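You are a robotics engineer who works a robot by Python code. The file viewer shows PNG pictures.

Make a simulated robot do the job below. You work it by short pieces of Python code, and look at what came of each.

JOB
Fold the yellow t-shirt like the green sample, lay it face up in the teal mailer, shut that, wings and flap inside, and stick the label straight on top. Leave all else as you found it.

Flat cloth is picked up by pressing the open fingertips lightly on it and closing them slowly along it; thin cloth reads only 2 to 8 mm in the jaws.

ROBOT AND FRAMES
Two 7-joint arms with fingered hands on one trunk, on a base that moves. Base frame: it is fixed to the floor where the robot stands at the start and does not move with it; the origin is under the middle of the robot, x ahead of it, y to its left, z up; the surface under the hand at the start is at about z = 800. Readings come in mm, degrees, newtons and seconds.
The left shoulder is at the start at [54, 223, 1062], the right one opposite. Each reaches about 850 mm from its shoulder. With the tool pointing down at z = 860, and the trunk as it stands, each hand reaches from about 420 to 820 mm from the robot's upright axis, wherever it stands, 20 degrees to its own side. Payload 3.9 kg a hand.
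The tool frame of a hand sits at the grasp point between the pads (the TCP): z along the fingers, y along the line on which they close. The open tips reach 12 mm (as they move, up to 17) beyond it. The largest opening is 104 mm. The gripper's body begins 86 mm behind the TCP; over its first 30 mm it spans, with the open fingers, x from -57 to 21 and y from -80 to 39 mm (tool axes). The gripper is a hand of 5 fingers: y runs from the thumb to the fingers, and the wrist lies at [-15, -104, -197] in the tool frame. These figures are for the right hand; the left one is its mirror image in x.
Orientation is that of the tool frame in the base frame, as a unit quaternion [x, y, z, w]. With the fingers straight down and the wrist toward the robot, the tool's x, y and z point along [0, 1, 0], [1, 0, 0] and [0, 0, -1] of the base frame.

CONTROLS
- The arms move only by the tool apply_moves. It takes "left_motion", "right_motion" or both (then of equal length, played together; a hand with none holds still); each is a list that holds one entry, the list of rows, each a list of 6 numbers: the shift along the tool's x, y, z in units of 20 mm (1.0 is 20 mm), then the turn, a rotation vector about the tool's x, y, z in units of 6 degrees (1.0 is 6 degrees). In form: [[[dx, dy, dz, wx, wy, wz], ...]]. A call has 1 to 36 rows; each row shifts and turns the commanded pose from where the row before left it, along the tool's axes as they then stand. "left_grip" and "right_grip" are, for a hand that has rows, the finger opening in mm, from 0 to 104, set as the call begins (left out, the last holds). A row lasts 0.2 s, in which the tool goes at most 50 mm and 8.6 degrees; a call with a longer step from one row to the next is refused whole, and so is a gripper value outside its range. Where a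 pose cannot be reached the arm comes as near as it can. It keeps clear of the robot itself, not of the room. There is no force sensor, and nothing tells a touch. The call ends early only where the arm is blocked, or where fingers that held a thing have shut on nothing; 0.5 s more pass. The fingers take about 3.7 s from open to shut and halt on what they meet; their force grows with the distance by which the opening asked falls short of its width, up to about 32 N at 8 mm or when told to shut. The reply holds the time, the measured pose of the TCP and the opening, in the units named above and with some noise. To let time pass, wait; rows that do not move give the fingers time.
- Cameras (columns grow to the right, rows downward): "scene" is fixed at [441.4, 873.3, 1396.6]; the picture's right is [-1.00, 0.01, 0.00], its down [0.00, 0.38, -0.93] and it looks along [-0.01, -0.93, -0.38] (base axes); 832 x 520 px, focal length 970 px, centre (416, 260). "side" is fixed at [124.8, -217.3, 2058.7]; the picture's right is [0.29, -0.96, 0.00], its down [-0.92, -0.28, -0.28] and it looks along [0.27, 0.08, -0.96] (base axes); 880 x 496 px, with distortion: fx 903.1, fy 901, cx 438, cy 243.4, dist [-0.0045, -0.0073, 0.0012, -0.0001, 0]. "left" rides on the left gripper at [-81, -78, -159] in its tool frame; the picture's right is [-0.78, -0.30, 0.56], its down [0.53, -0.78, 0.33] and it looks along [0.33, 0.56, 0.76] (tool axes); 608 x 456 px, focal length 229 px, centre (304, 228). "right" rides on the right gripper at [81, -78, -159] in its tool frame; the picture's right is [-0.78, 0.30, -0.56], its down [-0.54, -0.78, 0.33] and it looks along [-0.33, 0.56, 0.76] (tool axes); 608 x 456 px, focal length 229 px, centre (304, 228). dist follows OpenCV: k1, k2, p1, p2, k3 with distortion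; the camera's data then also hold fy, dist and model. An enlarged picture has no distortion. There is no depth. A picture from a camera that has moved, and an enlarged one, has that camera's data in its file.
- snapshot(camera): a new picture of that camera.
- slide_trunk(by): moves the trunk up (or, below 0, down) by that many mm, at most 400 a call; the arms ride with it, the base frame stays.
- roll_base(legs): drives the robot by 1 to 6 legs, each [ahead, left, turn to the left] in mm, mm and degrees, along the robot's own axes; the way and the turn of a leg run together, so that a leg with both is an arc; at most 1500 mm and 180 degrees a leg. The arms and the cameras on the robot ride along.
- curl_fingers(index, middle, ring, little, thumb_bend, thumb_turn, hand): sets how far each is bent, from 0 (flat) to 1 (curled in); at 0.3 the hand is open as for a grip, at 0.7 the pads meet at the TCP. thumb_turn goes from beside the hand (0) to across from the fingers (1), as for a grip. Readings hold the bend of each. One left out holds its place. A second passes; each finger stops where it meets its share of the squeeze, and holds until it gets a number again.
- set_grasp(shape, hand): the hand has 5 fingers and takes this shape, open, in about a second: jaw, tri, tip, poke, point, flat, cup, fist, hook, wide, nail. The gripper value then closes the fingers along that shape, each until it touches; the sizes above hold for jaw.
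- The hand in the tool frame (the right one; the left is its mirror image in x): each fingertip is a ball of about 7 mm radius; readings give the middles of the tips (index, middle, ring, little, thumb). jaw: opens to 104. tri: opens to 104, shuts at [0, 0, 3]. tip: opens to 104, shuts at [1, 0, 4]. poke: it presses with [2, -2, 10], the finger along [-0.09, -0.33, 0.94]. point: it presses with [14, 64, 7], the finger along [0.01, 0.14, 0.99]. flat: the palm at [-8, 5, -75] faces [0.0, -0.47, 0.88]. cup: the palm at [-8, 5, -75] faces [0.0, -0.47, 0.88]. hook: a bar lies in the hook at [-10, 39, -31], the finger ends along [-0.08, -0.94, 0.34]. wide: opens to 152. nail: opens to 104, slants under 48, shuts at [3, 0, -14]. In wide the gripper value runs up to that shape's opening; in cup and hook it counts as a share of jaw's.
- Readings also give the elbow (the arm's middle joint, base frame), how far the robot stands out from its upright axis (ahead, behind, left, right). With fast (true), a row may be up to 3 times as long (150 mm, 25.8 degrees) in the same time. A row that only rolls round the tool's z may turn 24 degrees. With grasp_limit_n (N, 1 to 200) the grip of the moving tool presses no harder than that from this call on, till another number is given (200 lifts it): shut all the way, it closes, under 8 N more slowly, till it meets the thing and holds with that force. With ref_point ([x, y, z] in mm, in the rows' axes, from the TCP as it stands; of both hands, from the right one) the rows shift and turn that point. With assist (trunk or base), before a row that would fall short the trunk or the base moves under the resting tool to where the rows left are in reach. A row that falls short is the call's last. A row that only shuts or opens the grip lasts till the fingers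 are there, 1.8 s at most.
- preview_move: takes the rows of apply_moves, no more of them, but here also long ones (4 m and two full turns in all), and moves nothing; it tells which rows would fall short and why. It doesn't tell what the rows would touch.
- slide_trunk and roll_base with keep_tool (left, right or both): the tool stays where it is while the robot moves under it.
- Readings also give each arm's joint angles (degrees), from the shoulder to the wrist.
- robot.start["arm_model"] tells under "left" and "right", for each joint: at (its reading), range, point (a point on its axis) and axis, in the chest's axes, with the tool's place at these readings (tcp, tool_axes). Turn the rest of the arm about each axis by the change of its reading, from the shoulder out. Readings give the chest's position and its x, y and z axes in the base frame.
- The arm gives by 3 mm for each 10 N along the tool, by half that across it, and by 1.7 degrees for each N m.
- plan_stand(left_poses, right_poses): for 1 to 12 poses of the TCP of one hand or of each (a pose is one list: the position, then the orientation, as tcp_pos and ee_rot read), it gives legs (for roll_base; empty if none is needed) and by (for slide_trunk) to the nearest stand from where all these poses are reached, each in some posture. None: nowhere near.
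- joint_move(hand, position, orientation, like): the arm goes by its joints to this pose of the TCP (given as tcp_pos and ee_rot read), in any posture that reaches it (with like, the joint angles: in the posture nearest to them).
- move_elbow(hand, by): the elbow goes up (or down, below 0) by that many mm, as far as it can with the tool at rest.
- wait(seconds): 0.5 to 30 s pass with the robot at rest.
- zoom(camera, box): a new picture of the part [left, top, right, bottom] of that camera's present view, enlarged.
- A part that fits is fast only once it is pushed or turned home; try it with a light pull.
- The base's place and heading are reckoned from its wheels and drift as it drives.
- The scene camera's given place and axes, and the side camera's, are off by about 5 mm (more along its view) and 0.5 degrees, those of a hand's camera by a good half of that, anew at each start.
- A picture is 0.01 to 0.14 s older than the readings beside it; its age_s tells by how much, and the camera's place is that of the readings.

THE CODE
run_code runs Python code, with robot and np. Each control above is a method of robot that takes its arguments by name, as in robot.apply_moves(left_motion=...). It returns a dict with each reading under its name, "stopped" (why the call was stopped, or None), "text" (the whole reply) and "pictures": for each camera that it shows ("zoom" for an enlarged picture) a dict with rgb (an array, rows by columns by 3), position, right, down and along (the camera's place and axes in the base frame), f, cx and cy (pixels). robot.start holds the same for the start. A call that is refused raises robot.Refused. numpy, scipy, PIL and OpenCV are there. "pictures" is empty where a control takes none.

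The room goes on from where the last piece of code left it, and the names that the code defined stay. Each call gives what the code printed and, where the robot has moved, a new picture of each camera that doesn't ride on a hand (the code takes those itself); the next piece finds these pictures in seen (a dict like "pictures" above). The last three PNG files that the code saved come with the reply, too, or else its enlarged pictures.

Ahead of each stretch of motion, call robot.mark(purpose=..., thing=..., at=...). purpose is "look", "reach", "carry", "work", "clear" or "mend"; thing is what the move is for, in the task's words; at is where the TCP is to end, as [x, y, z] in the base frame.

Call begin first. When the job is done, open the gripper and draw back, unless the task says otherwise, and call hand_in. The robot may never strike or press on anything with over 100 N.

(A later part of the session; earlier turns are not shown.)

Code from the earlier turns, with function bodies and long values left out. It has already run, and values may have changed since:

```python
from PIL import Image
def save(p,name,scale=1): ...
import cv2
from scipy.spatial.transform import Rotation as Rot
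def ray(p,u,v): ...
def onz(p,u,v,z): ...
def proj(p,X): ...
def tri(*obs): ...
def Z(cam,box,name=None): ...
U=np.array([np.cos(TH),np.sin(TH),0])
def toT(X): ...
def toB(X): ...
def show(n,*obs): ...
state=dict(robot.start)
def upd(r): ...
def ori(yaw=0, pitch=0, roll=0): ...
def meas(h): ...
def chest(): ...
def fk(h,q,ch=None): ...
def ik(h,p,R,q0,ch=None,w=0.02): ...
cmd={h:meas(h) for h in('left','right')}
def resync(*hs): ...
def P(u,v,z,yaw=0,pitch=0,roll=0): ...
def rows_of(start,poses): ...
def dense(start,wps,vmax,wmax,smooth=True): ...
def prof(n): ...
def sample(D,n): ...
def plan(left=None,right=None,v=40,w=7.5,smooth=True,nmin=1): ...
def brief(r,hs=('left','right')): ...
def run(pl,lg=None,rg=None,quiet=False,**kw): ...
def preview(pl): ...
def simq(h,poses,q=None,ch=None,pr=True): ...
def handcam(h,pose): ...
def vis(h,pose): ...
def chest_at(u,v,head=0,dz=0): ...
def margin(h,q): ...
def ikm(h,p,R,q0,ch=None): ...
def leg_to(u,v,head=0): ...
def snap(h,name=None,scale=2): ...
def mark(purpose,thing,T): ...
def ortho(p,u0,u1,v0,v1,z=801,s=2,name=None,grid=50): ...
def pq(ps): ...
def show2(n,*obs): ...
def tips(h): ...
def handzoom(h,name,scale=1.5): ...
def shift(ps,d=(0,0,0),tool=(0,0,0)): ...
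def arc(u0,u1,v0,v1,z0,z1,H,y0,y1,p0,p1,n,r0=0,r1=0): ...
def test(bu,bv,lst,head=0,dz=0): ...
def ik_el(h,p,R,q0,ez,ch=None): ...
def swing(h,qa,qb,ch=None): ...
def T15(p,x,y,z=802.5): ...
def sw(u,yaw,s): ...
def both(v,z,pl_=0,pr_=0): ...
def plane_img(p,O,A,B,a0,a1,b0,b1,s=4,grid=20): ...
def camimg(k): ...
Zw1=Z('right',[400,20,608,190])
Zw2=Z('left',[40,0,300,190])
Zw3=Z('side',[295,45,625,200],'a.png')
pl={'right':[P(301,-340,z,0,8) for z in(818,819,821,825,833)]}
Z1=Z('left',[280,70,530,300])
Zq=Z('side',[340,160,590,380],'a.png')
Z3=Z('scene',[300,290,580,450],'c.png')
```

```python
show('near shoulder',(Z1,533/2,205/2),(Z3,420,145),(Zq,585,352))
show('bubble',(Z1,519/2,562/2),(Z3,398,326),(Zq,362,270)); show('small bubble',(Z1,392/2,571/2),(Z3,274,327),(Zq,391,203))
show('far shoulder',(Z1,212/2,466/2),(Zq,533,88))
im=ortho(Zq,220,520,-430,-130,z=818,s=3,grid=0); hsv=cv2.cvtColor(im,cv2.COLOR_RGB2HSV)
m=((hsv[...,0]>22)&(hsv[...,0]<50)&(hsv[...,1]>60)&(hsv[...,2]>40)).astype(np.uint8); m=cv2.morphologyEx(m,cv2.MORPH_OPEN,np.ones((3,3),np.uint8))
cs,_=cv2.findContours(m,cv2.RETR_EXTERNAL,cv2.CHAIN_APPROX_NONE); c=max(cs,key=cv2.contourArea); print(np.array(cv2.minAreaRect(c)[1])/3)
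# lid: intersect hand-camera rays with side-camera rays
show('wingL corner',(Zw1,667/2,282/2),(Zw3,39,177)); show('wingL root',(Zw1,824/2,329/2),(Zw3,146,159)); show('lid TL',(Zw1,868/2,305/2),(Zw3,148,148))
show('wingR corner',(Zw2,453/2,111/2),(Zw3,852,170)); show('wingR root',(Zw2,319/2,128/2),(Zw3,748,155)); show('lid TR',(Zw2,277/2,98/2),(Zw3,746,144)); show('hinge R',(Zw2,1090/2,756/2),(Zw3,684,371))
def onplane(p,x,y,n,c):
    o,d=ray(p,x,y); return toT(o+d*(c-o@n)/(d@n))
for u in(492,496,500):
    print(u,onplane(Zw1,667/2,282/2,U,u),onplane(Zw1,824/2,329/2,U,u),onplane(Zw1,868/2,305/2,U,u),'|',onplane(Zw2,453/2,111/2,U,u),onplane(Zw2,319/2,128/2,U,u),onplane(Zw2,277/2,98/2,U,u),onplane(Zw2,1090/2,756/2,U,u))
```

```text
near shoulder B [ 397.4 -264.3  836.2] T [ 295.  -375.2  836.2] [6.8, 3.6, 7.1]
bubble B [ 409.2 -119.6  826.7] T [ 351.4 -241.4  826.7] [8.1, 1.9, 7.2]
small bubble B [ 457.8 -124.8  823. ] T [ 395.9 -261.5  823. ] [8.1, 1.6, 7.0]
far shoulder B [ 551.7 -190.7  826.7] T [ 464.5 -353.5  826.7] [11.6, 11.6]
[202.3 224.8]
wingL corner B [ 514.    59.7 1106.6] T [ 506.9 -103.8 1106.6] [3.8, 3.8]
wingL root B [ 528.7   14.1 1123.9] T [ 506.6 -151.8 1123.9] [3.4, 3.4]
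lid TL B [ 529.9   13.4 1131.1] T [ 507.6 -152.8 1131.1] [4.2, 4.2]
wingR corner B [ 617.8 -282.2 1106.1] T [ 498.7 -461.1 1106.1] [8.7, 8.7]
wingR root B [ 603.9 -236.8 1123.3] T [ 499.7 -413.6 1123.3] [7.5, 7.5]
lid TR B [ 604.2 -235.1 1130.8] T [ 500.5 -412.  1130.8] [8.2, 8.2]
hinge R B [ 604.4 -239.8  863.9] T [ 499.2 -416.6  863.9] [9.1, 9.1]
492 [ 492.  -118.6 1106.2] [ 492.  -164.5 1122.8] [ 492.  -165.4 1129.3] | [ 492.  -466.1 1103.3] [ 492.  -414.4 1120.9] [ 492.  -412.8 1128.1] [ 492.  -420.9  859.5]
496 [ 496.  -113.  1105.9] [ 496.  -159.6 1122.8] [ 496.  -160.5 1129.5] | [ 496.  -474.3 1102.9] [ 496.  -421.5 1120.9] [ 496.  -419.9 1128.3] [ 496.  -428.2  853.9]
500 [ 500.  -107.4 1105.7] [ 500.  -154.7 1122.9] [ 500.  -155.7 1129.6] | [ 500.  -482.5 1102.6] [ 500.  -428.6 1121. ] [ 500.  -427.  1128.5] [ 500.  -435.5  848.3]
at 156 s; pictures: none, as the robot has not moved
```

```python
BX=dict(o=np.array([495.7,-284.5,861.]),a=-1.3)
def bT(bu,bv,bz=0):
    a=np.radians(BX['a']); return BX['o']+np.array([bu*np.cos(a)-bv*np.sin(a),bu*np.sin(a)+bv*np.cos(a),bz])
def toBox(T):
    a=np.radians(BX['a']); d=np.array(T)-BX['o']; return np.array([d[0]*np.cos(a)+d[1]*np.sin(a),-d[0]*np.sin(a)+d[1]*np.cos(a),d[2]])
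def PB(bu,bv,bz,yaw=0,pitch=0,roll=0): return P(*bT(bu,bv,bz),yaw+BX['a'],pitch,roll)
def tilt(ps,al):
    # turn a pose about the lid's hinge by al degrees toward closing
    a=np.radians(BX['a']); ax=toB([-np.sin(a),np.cos(a),0]); Rr=Rot.from_rotvec(-ax*np.radians(al)).as_matrix(); o=toB(BX['o'])
    return o+Rr@(ps[0]-o),Rr@ps[1]
HW=129.5
def wingpose(s,phi,r=33,h=217,psi=None,inc=45,off=0):
    f=np.radians(phi); psi=phi if psi is None else psi
    return PB(1.5-r*np.sin(f)+off*np.cos(f),s*(HW+r*np.cos(f)+off*np.sin(f)),h,s*psi,0,-s*inc)
def trace(h,poses,q=None,every=1):
    q=np.array(state[h+'_joint angles'] if q is None else q,float)
    for i,(p,R) in enumerate(poses):
        q,e=ik(h,p,R,q)
        if i%every==0 or i==len(poses)-1: J=fk(h,q)[2]; print(' ',h[0],i,toBox(toT(p)).round(),q.round(),'e%.0f'%e,'wrist',toBox(toT(J[5])).round(),'elb',toBox(toT(J[3])).round())
    return q
preL=shift(wingpose(1,0),tool=(0,0,-55)); preR=shift(wingpose(-1,0),tool=(0,0,-55))
pl=plan(left=[PB(-85,205,175,-45,0,-15),PB(-35,232,250,-8,0,-40),preL],right=[PB(-120,-195,160,5,4,20),PB(-40,-232,250,0,0,40),preR],v=34)
print(len(pl['left'])); preview(pl)
for h,s in(('left',1),('right',-1)):
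    q=trace(h,pl[h],every=4); q=trace(h,[wingpose(s,a) for a in range(0,76,5)],q,3)
```

```text
15
every row is in reach
left fingertips at the last pose, as now bent (base frame): [[524.0, 78.0, 1118.0], [521.0, 89.0, 1106.0], [517.0, 103.0, 1097.0], [513.0, 122.0, 1095.0], [482.0, 70.0, 1115.0]]
right fingertips at the last pose, as now bent (base frame): [[646.0, -291.0, 1119.0], [650.0, -302.0, 1107.0], [654.0, -316.0, 1097.0], [662.0, -333.0, 1097.0], [589.0, -313.0, 1116.0]]
  l 0 [-98. 139. 104.] [ 89.  41. -91.  79. 116. -59. -46.] e0 wrist [-105.  245.  301.] elb [-356.  415.  319.]
  l 4 [-88. 194. 160.] [ 95.  48. -92.  78. 118. -61. -25.] e0 wrist [-110.  312.  348.] elb [-382.  445.  343.]
  l 8 [-70. 226. 214.] [ 98.  53. -92.  76. 122. -58.  -5.] e0 wrist [-119.  367.  381.] elb [-405.  465.  355.]
  l 12 [-24. 225. 253.] [101.  53. -94.  74. 122. -48.  20.] e0 wrist [-116.  376.  389.] elb [-405.  464.  362.]
  l 14 [  1. 201. 256.] [101.  49. -95.  72. 120. -43.  28.] e0 wrist [-103.  352.  385.] elb [-389.  449.  365.]
  l 0 [  1. 163. 217.] [ 98.  47. -98.  76. 117. -35.  33.] e0 wrist [-103.  313.  346.] elb [-378.  440.  355.]
  l 3 [ -7. 161. 217.] [ 108.   49. -111.   91.   82.  -28.   81.] e0 wrist [-147.  279.  346.] elb [-394.  450.  386.]
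  l 6 [-15. 158. 217.] [ 106.   49. -106.  100.   53.  -43.  118.] e0 wrist [-181.  236.  346.] elb [-392.  450.  380.]
  l 9 [-22. 153. 217.] [ 105.   45. -105.  106.   43.  -62.  138.] e0 wrist [-202.  185.  346.] elb [-375.  431.  383.]
  l 12 [-27. 146. 217.] [ 105.   37. -105.  106.   42.  -79.  152.] e0 wrist [-209.  131.  346.] elb [-348.  396.  389.]
  l 15 [-30. 138. 217.] [ 104.   28. -104.  100.   46.  -94.  163.] e0 wrist [-202.   76.  346.] elb [-322.  350.  391.]
  r 0 [-181. -107.   74.] [ 74.  44. -86. 125.  32. -75.  76.] e0 wrist [-305. -150.  255.] elb [-372. -445.  258.]
  r 4 [-145. -173.  129.] [ 78.  58. -79. 119.  54. -59.  65.] e0 wrist [-259. -248.  306.] elb [-425. -500.  291.]
  r 8 [ -89. -212.  201.] [ 82.  60. -72. 102.  80. -54.  50.] e0 wrist [-196. -323.  363.] elb [-431. -506.  307.]
  r 12 [ -18. -221.  255.] [ 83.  51. -65.  79.  97. -54.  38.] e0 wrist [-122. -366.  389.] elb [-392. -476.  306.]
  r 14 [   1. -201.  256.] [ 83.  47. -65.  75.  98. -53.  37.] e0 wrist [-103. -352.  385.] elb [-375. -459.  304.]
  r 0 [   1. -162.  217.] [ 80.  44. -68.  78.  92. -48.  43.] e0 wrist [-103. -313.  346.] elb [-368. -448.  289.]
  r 3 [  -7. -161.  217.] [ 80.  48. -70.  92.  67. -47.  77.] e0 wrist [-147. -279.  346.] elb [-381. -463.  291.]
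  r 6 [ -15. -158.  217.] [ 79.  47. -70. 101.  46. -59. 105.] e0 wrist [-180. -236.  346.] elb [-377. -458.  285.]
  r 9 [ -22. -153.  217.] [ 79.  42. -71. 106.  34. -77. 123.] e0 wrist [-202. -185.  346.] elb [-359. -436.  282.]
  r 12 [ -27. -146.  217.] [ 80.  34. -72. 105.  28. -94. 136.] e0 wrist [-209. -131.  346.] elb [-333. -399.  280.]
  r 15 [ -30. -138.  217.] [  81.   25.  -74.   99.   25. -109.  146.] e0 wrist [-202.  -76.  346.] elb [-310. -352.  281.]
at 156 s; pictures: scene, side
```

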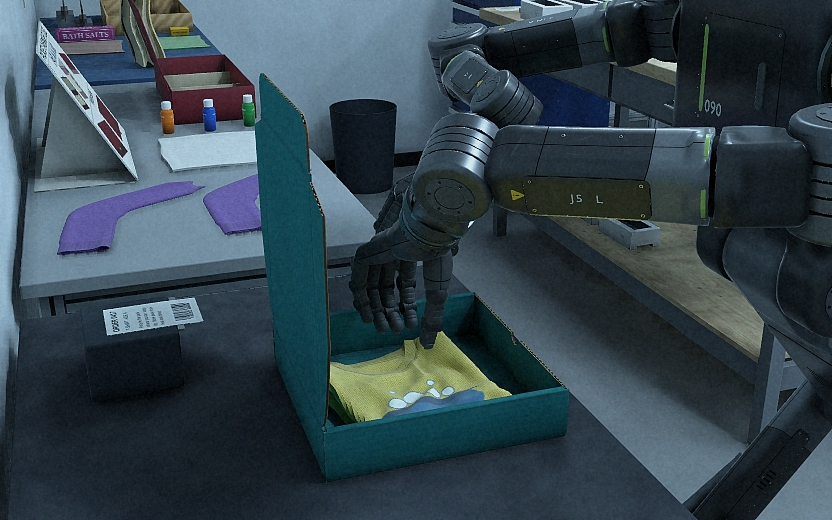

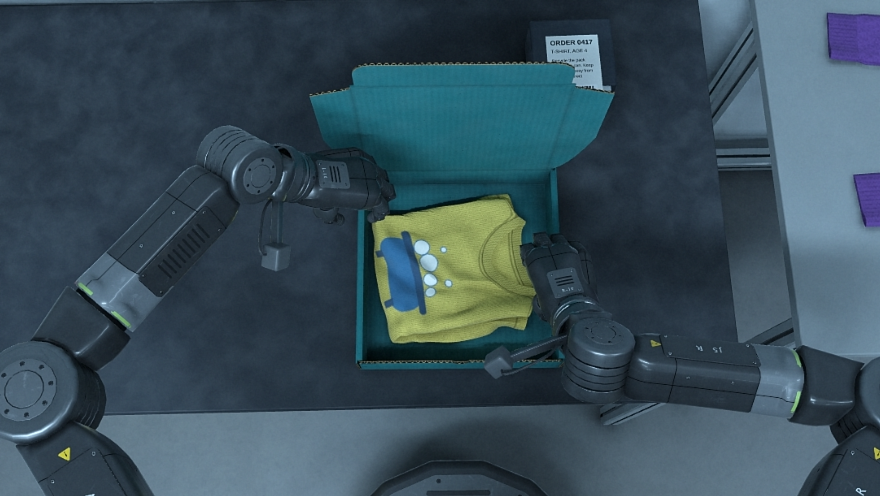

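```python
mark('reach','wings of the teal mailer',toT(preL[0]))
r=run(pl,lg=40,rg=40)
Lw=snap('left','l.png',1.5); Rw=snap('right','r.png',1.5); Zw3=Z('side',[280,20,640,200],'a.png')
```

```text
t 159.3 stopped: None
  left T [ 501.7  -82.7 1117.1] err [-0.1  0.5  0.2] 0.1deg open 36.7 q [100.  50. -94.  73. 120. -43.  28.] elbow [ 115.  174. 1224.]
  right T [ 492.6 -484.  1117.9] err [-0.   1.9  1. ] 0.4deg open 40.7 q [ 84.  47. -67.  75.  98. -53.  38.] elbow [ 110. -736. 1169.]
at 159 s; pictures: scene, side, l.png, r.png, a.png
```

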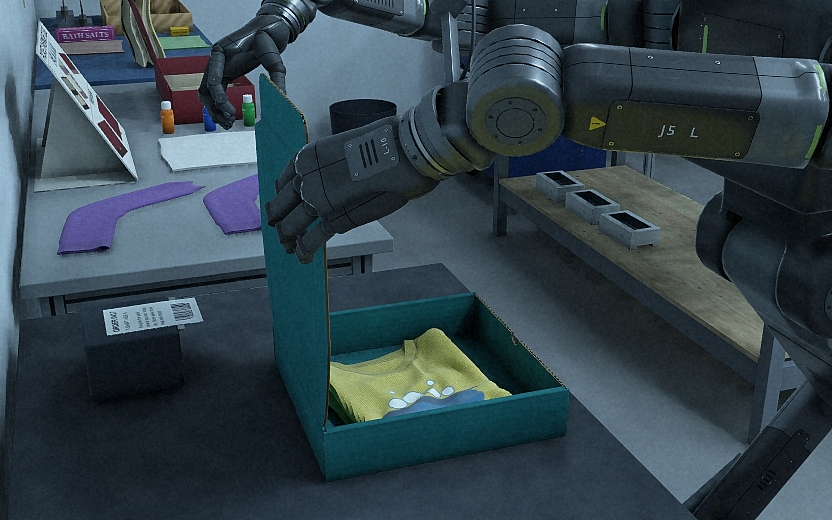

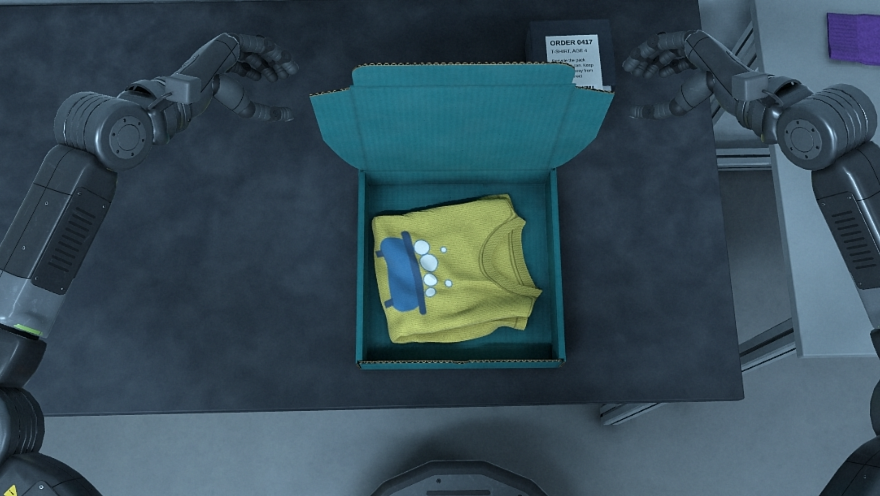

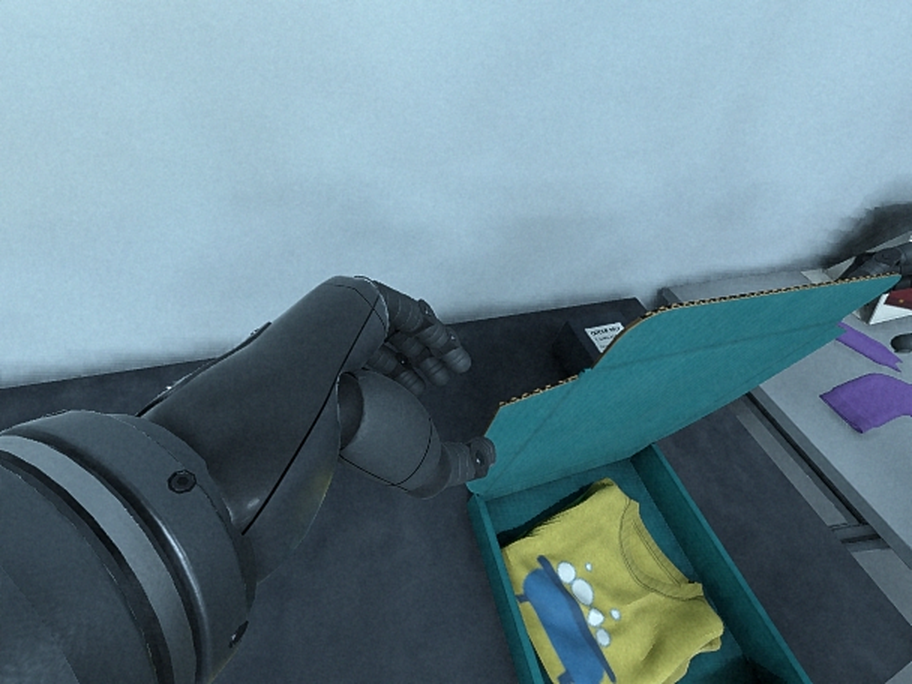

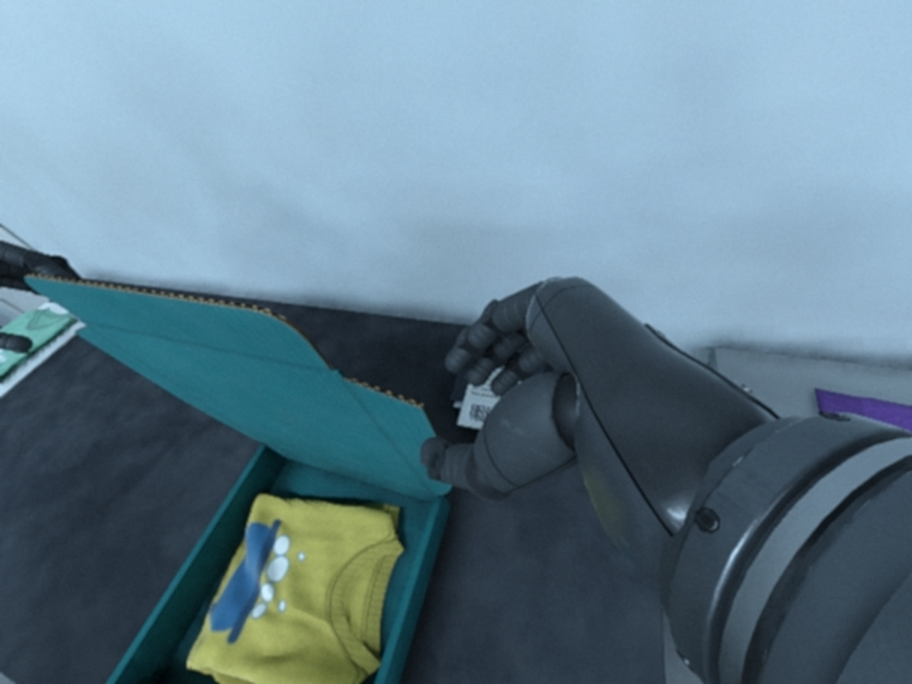

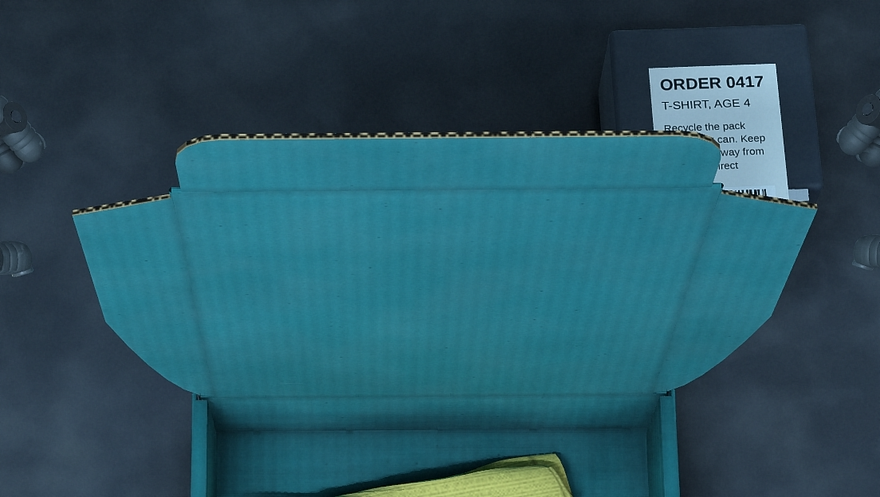

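```python
def sb(n,*obs):
    X,r=tri(*obs); print(n,'T',toT(X),'box',toBox(toT(X)),r); return X
k=1/1.5
XwL=sb('wingL corner',(Zw1,667/2,282/2),(Lw,499*k,404*k)); XrL=sb('wingL root',(Zw1,824/2,329/2),(Lw,578*k,375*k))
XwR=sb('wingR corner',(Zw2,453/2,111/2),(Rw,423*k,404*k)); XrR=sb('wingR root',(Zw2,319/2,128/2),(Rw,343*k,377*k))
XhL=sb('BL inner top',(Lw,481*k,496*k),(Rw,265*k,446*k)); XhR=sb('BR inner top',(Lw,640*k,449*k),(Rw,437*k,497*k))
sb('collar tip',(Lw,722*k,625*k),(Rw,380*k,662*k))
print(toBox(toT(tips('left')[4])),toBox(toT(tips('right')[4])))
S=seen['side']; print(proj(S,tips('left')[4]),proj(S,tips('right')[4]),proj(S,XwL),proj(S,XwR))
```

```text
wingL corner T [ 500.5 -108.6 1106.4] box [  0.8 176.  245.4] [1.3, 1.3]
wingL root T [ 499.5 -156.8 1123.7] box [  0.9 127.7 262.7] [1.3, 1.3]
wingR corner T [ 493.7 -464.2 1104.7] box [   2.  -179.7  243.7] [2.7, 2.7]
wingR root T [ 494.  -415.3 1122. ] box [   1.3 -130.8  261. ] [1.7, 1.7]
BL inner top T [ 498.  -154.9  855.7] box [ -0.7 129.6  -5.3] [0.2, 0.2]
BR inner top T [ 495.8 -416.   838.1] box [   3.  -131.5  -22.9] [1.7, 1.7]
collar tip T [ 309.3 -397.4  811.6] box [-183.8 -117.1  -49.4] [22.2, 22.2]
[-26.3 199.2 254.3] [ -26.1 -198.1  255.3]
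[289.4 122. ] [640.  122.8] [312.  103.6] [620.5 104.4]
at 159 s; pictures: none, as the robot has not moved
```

```python
BX['o']=np.array([495.7,-286.0,861.]); HW=129.3
mark('reach','wings of the teal mailer',toT(wingpose(1,0)[0]))
r=run(plan(left=[wingpose(1,0,off=1)],right=[wingpose(-1,0,off=1)],v=12,nmin=6),lg=22,rg=22,quiet=True)
r=run({'left':[cmd['left']]*4,'right':[cmd['right']]*4},lg=0,rg=0,grasp_limit_n=12)
print(state['left_fingertips'],state['right_fingertips'])
handzoom('left','l.png'); handzoom('right','r.png'); Zw3=Z('side',[280,20,640,200],'a.png')
```

```text
t 163.2 stopped: None
  left T [ 502.5 -122.6 1077.6] err [ 0.6  1.2 -0.4] 0.1deg open 0.2 q [ 98.  47. -98.  76. 117. -35.  33.] elbow [ 126.  163. 1217.]
  right T [ 494.9 -447.  1078.8] err [0.4 1.3 0.8] 0.5deg open 0.0 q [ 81.  44. -69.  78.  93. -47.  42.] elbow [ 118. -726. 1153.]
[[-5.8, 6.0, 4.1], [10.7, 6.7, 3.6], [26.8, 1.9, -0.7], [43.0, 3.3, -11.6], [-0.1, -7.7, 1.7]] [[5.0, 5.9, 4.1], [-12.0, 5.7, 3.9], [-27.3, 1.0, -0.7], [-41.9, 2.5, -12.0], [0.2, -7.3, 2.4]]
at 163 s; pictures: scene, side, l.png, r.png, a.png
```

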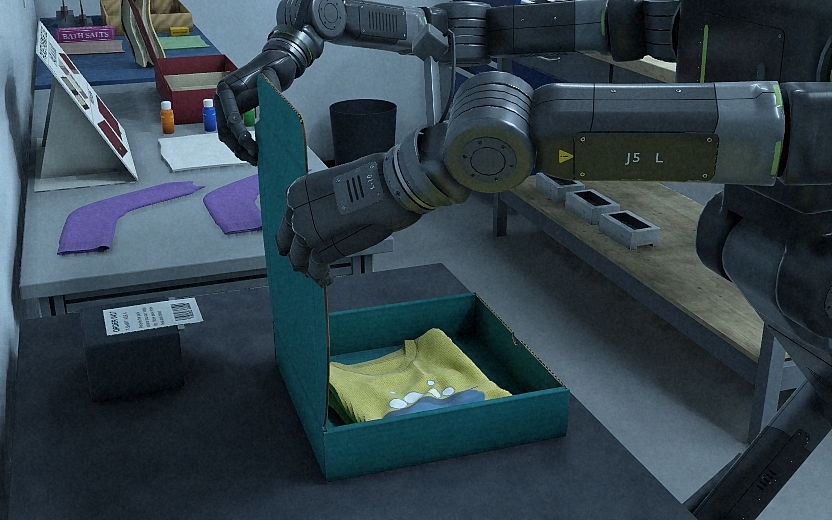

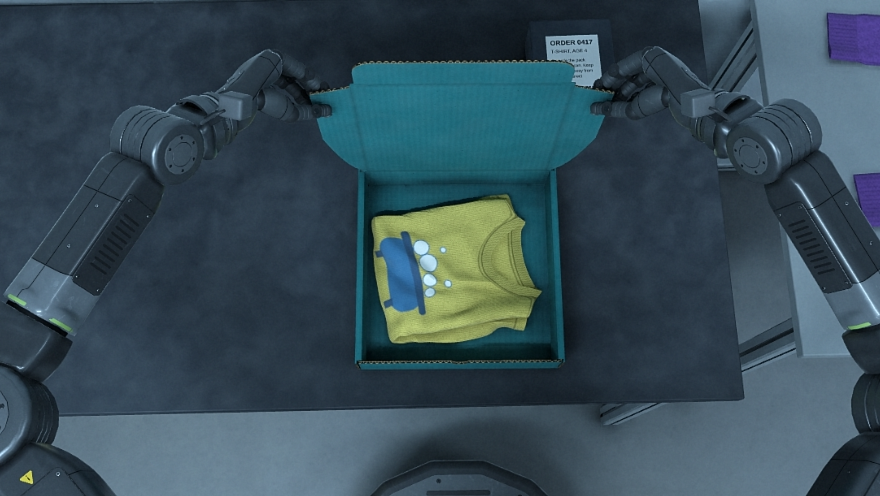

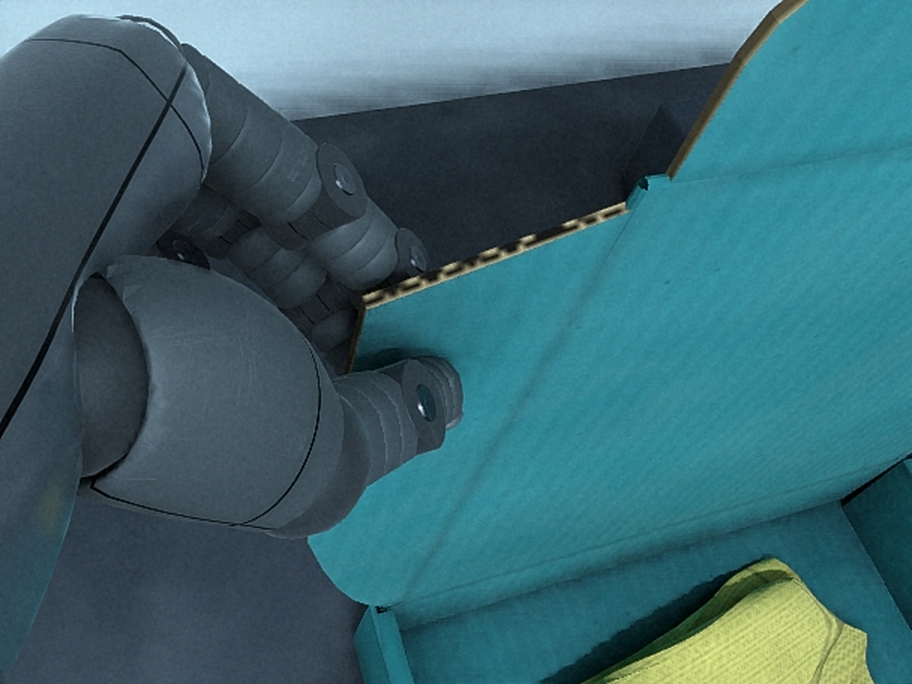

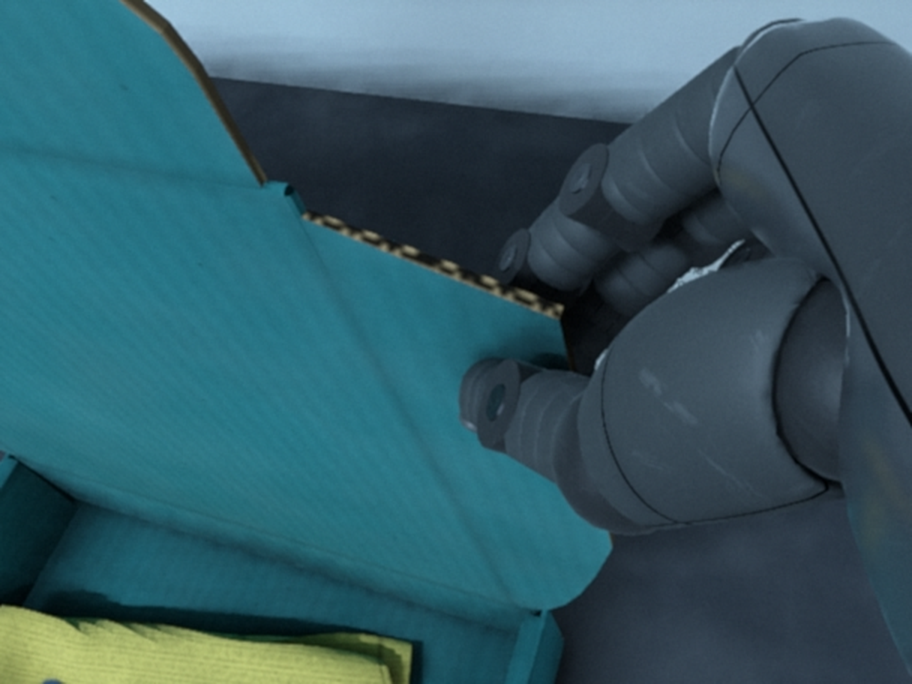

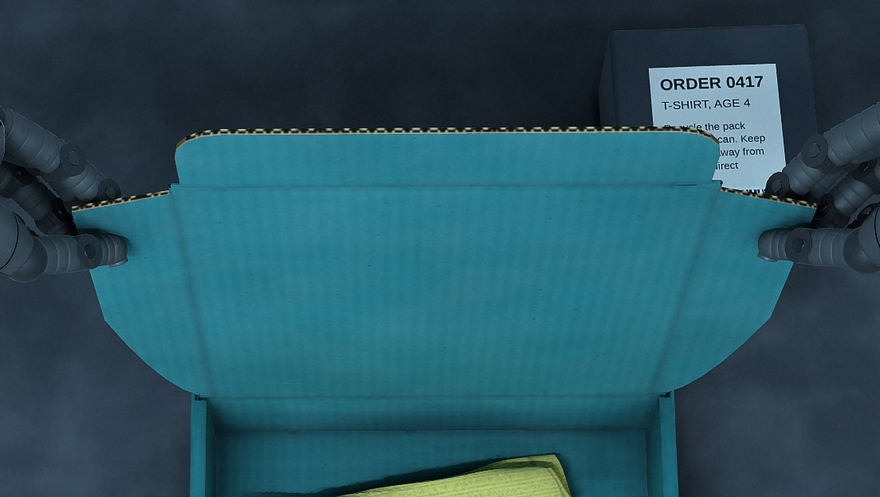

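```python
ps=robot.snapshot(camera='scene')['pictures']['scene']; pd=robot.snapshot(camera='side')['pictures']['side']
l=snap('left'); r_=snap('right')
save(ps,'a.png',1.5); save(pd,'b.png',1.5)
Image.fromarray(np.hstack([l['rgb'],r_['rgb']])).resize((1824,684)).save('c.png')
```

```text
at 163 s; pictures: a.png, b.png, c.png
```

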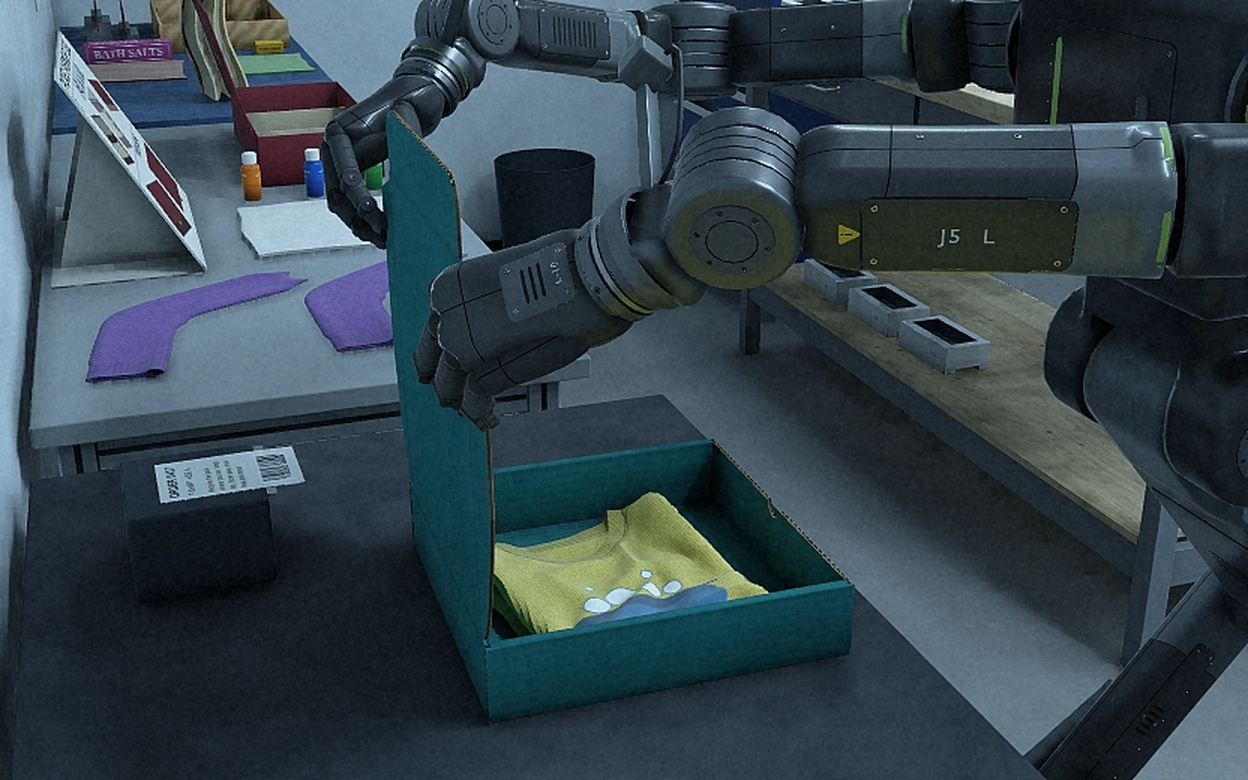

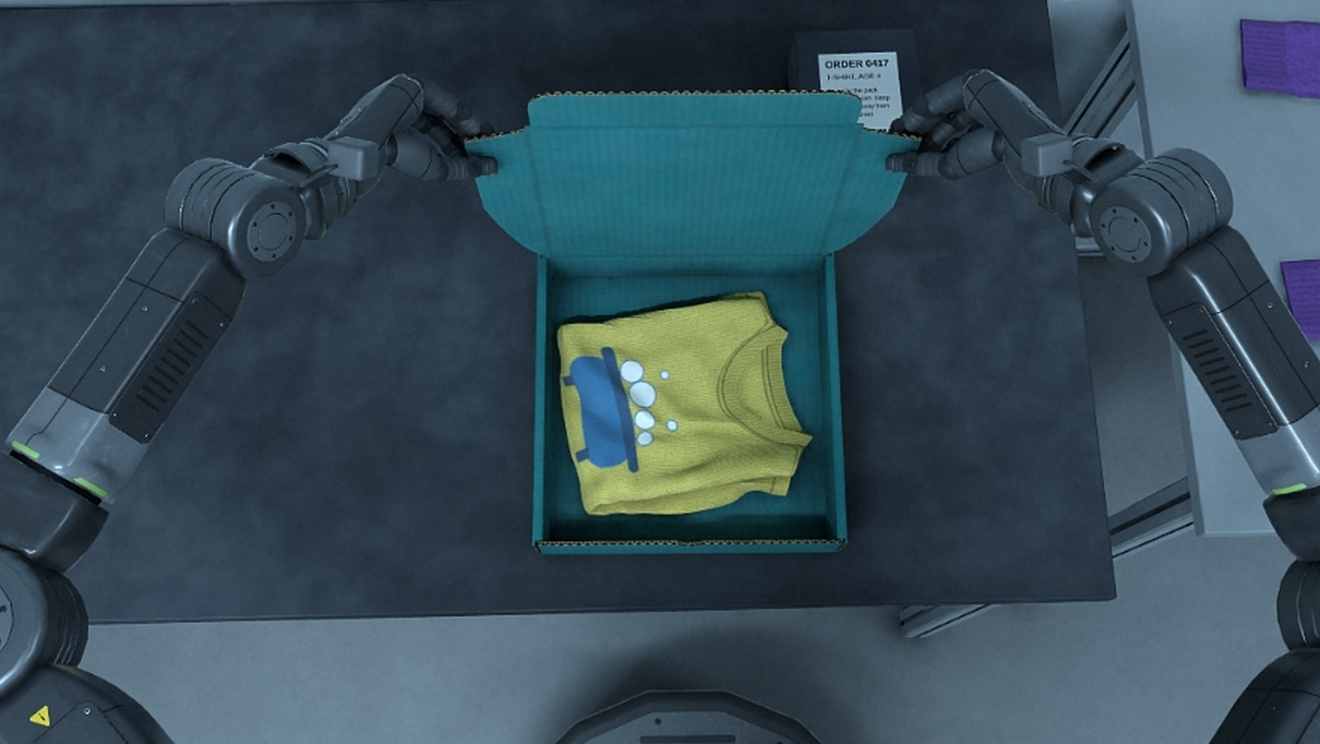

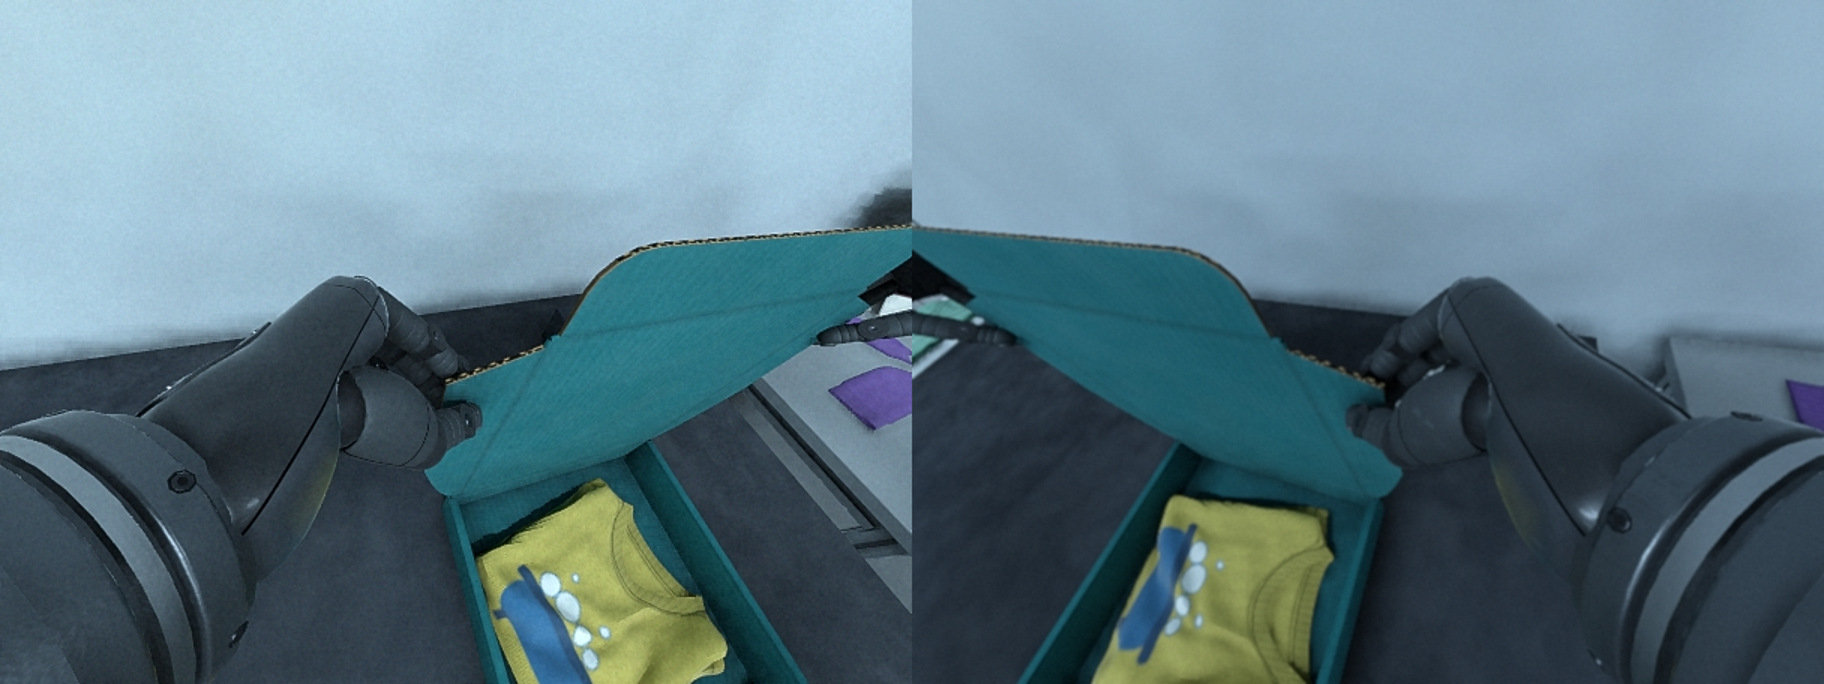

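```python
for h,s in (('left',1),('right',-1)):
    print(h, toBox(toT(cmd[h][0])).round(1), toBox(toT(wingpose(s,0,off=1)[0])).round(1))
pl=plan(left=[wingpose(1,a,off=1) for a in np.linspace(5,35,7)],right=[wingpose(-1,a,off=1) for a in np.linspace(5,35,7)],v=20,w=5)
print(len(pl['left']))
preview(pl)
mark('work','wings of the teal mailer',toT(pl['right'][-1][0]))
r=run(pl)
for h in ('left','right'): print(h,(toT(meas(h)[0])-toT(cmd[h][0])).round(1))
Z('side',[270,30,660,250],'a.png')
l=snap('left'); r_=snap('right')
Image.fromarray(np.hstack([l['rgb'],r_['rgb']])).resize((1824,684)).save('c.png')
```

```text
left [  2.5 162.3 217. ] [  2.5 162.3 217. ]
right [   2.5 -162.3  217. ] [   2.5 -162.3  217. ]
9
every row is in reach
left fingertips at the last pose, as now bent (base frame): [[507.0, 30.0, 1079.0], [498.0, 37.0, 1067.0], [484.0, 43.0, 1059.0], [469.0, 56.0, 1056.0], [494.0, 22.0, 1076.0]]
right fingertips at the last pose, as now bent (base frame): [[597.0, -267.0, 1080.0], [593.0, -278.0, 1067.0], [585.0, -290.0, 1059.0], [581.0, -308.0, 1058.0], [584.0, -267.0, 1077.0]]
t 165.3 stopped: None
  left T [ 483.9 -123.6 1078.7] err [1.2 5.1 0.7] 0.7deg open 0.5 q [ 112.   47. -115.  103.   48.  -45.  130.] elbow [ 114.  165. 1268.]
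  right T [ 476.4 -445.3 1080.3] err [ 0.8 -2.8  2.3] 0.8deg open 0.0 q [ 83.  47. -75. 104.  42. -63. 114.] elbow [ 110. -735. 1160.]
left [1.2 5.1 0.7]
right [ 0.8 -2.8  2.3]
at 165 s; pictures: scene, side, a.png, c.png
```

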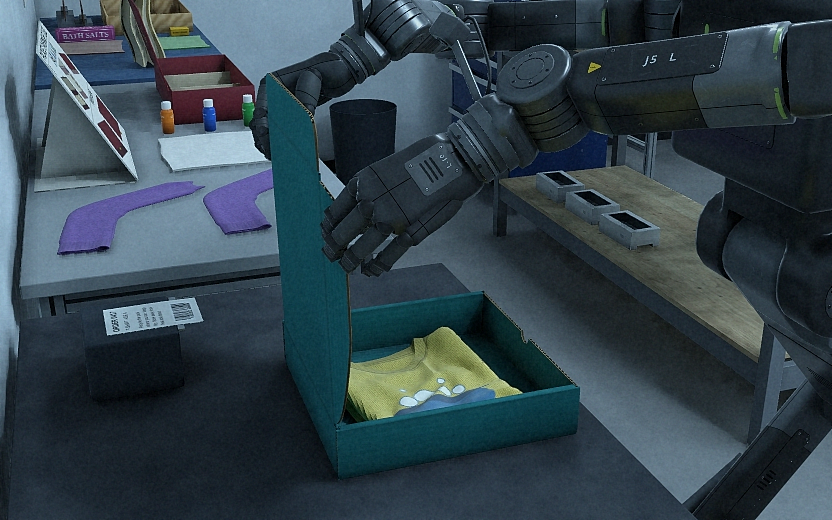

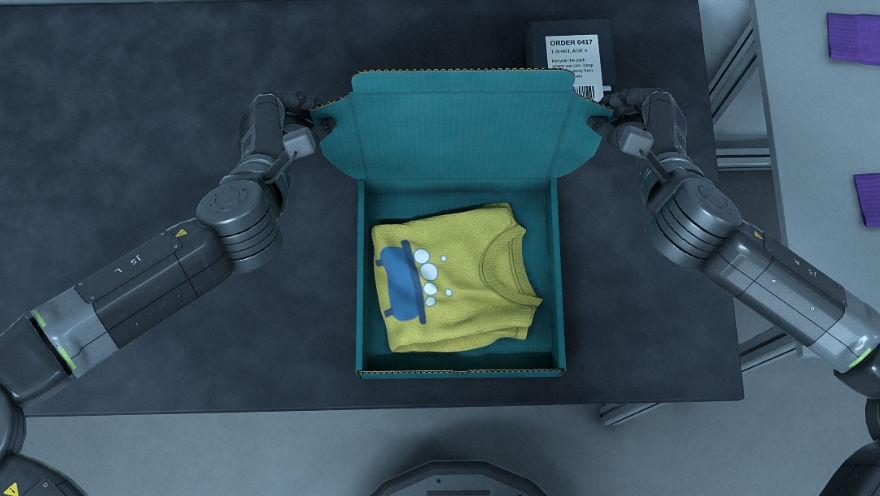

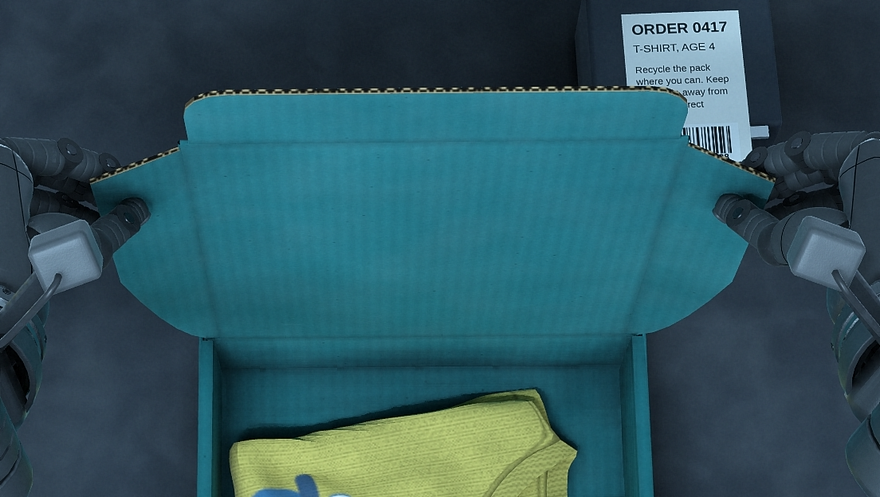

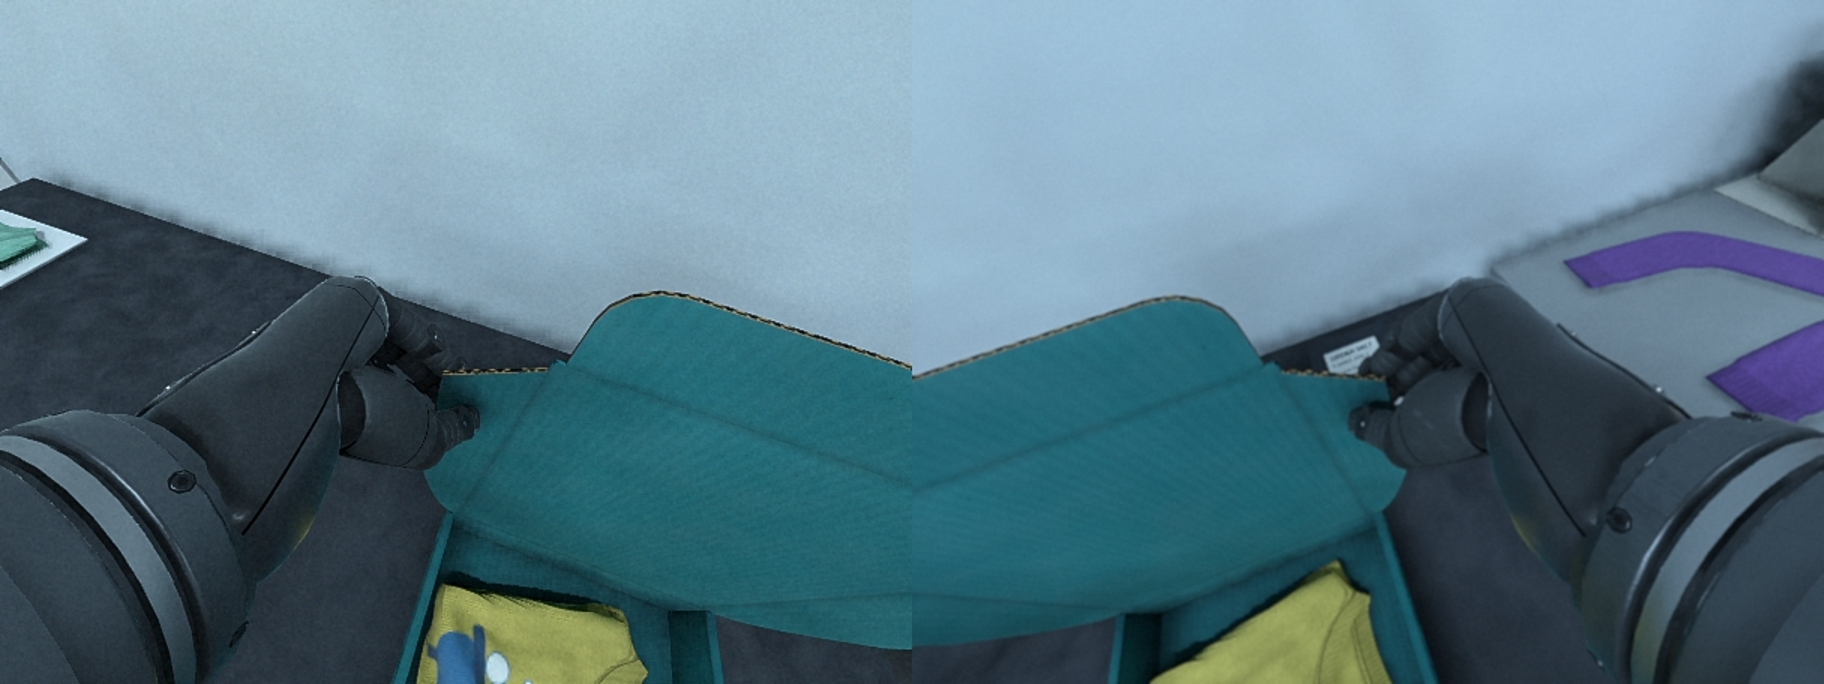

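```python
pz=Z('side',[270,30,660,250])
def bx(p,x,y,h): return toBox(toT(onz(p,x,y,861+h)) if False else onz(p,x,y,861+h))
print(state['left_fingertips'],state['right_fingertips'],state['left_bend'],state['right_bend'])
Z('side',[290,60,390,150],'a.png');Z('side',[540,60,640,150],'b.png')
```

```text
[[-6.5, 3.6, 2.6], [11.2, 7.8, 4.7], [28.7, 7.2, 1.3], [43.0, 3.3, -11.6], [1.0, -7.9, 2.1]] [[5.5, 4.1, 2.8], [-11.5, 6.6, 4.5], [-29.1, 4.7, 1.7], [-41.9, 2.5, -12.0], [-1.5, -8.0, 3.1]] [0.71, 0.68, 0.7, 0.71, 0.69, 1.0] [0.71, 0.69, 0.7, 0.72, 0.7, 1.0]
at 165 s; pictures: a.png, b.png
```

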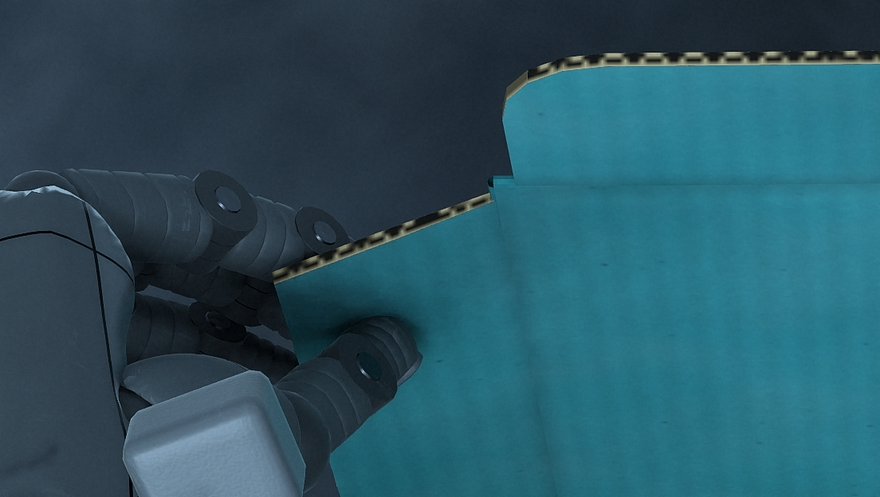

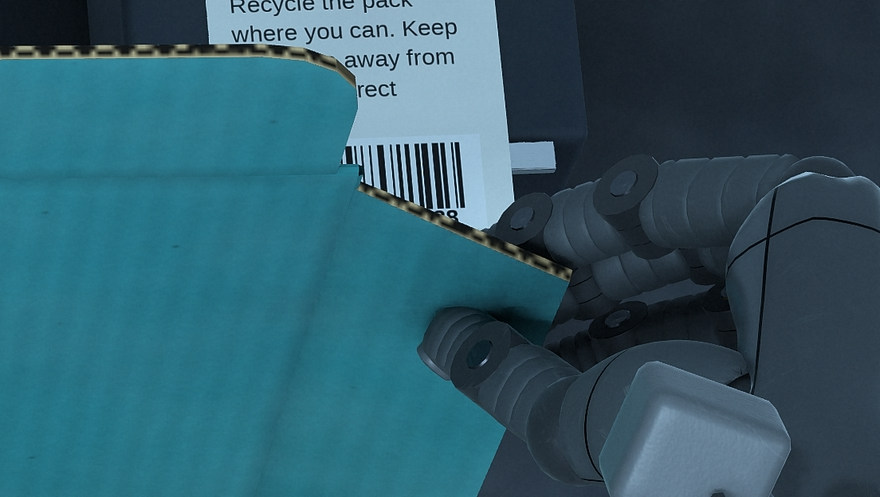

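```python
pa=Z('side',[290,60,390,150]); pb=Z('side',[540,60,640,150])
def bx(p,x,y,h): return toBox(toT(onz(p,x,y,861+h)))
for p,a,b in ((pa,(491,197),(274,279)),(pb,(360,187),(572,276))):
    A=bx(p,*a,262); B=bx(p,*b,244); d=B-A
    print(A.round(1),B.round(1),np.hypot(d[0],d[1]).round(1),np.degrees(np.arctan2(-d[0],abs(d[1]))).round(1))
for h in ('left','right'):
    print(h,[toBox(toT(t)).round(1) for t in tips(h)])
```

```text
[  3. 133. 262.] [ -7.3 179.8 244. ] 47.9 12.4
[   6.4 -123.8  262. ] [  -5.2 -170.4  244. ] 47.9 13.9
left [array([ -8.9, 158.9, 220.5]), array([-11.6, 170.4, 206.6]), array([-20.5, 182.2, 196.6]), array([-34.8, 195.7, 195.5]), array([-21.5, 156.9, 215.4])]
right [array([  -9. , -157.2,  221.3]), array([ -13. , -167.6,  208.1]), array([ -22.8, -178.4,  197.6]), array([ -35.3, -192.4,  198.2]), array([ -21.6, -154.2,  215.9])]
at 165 s; pictures: 270_zoom.png, 271_zoom.png
```

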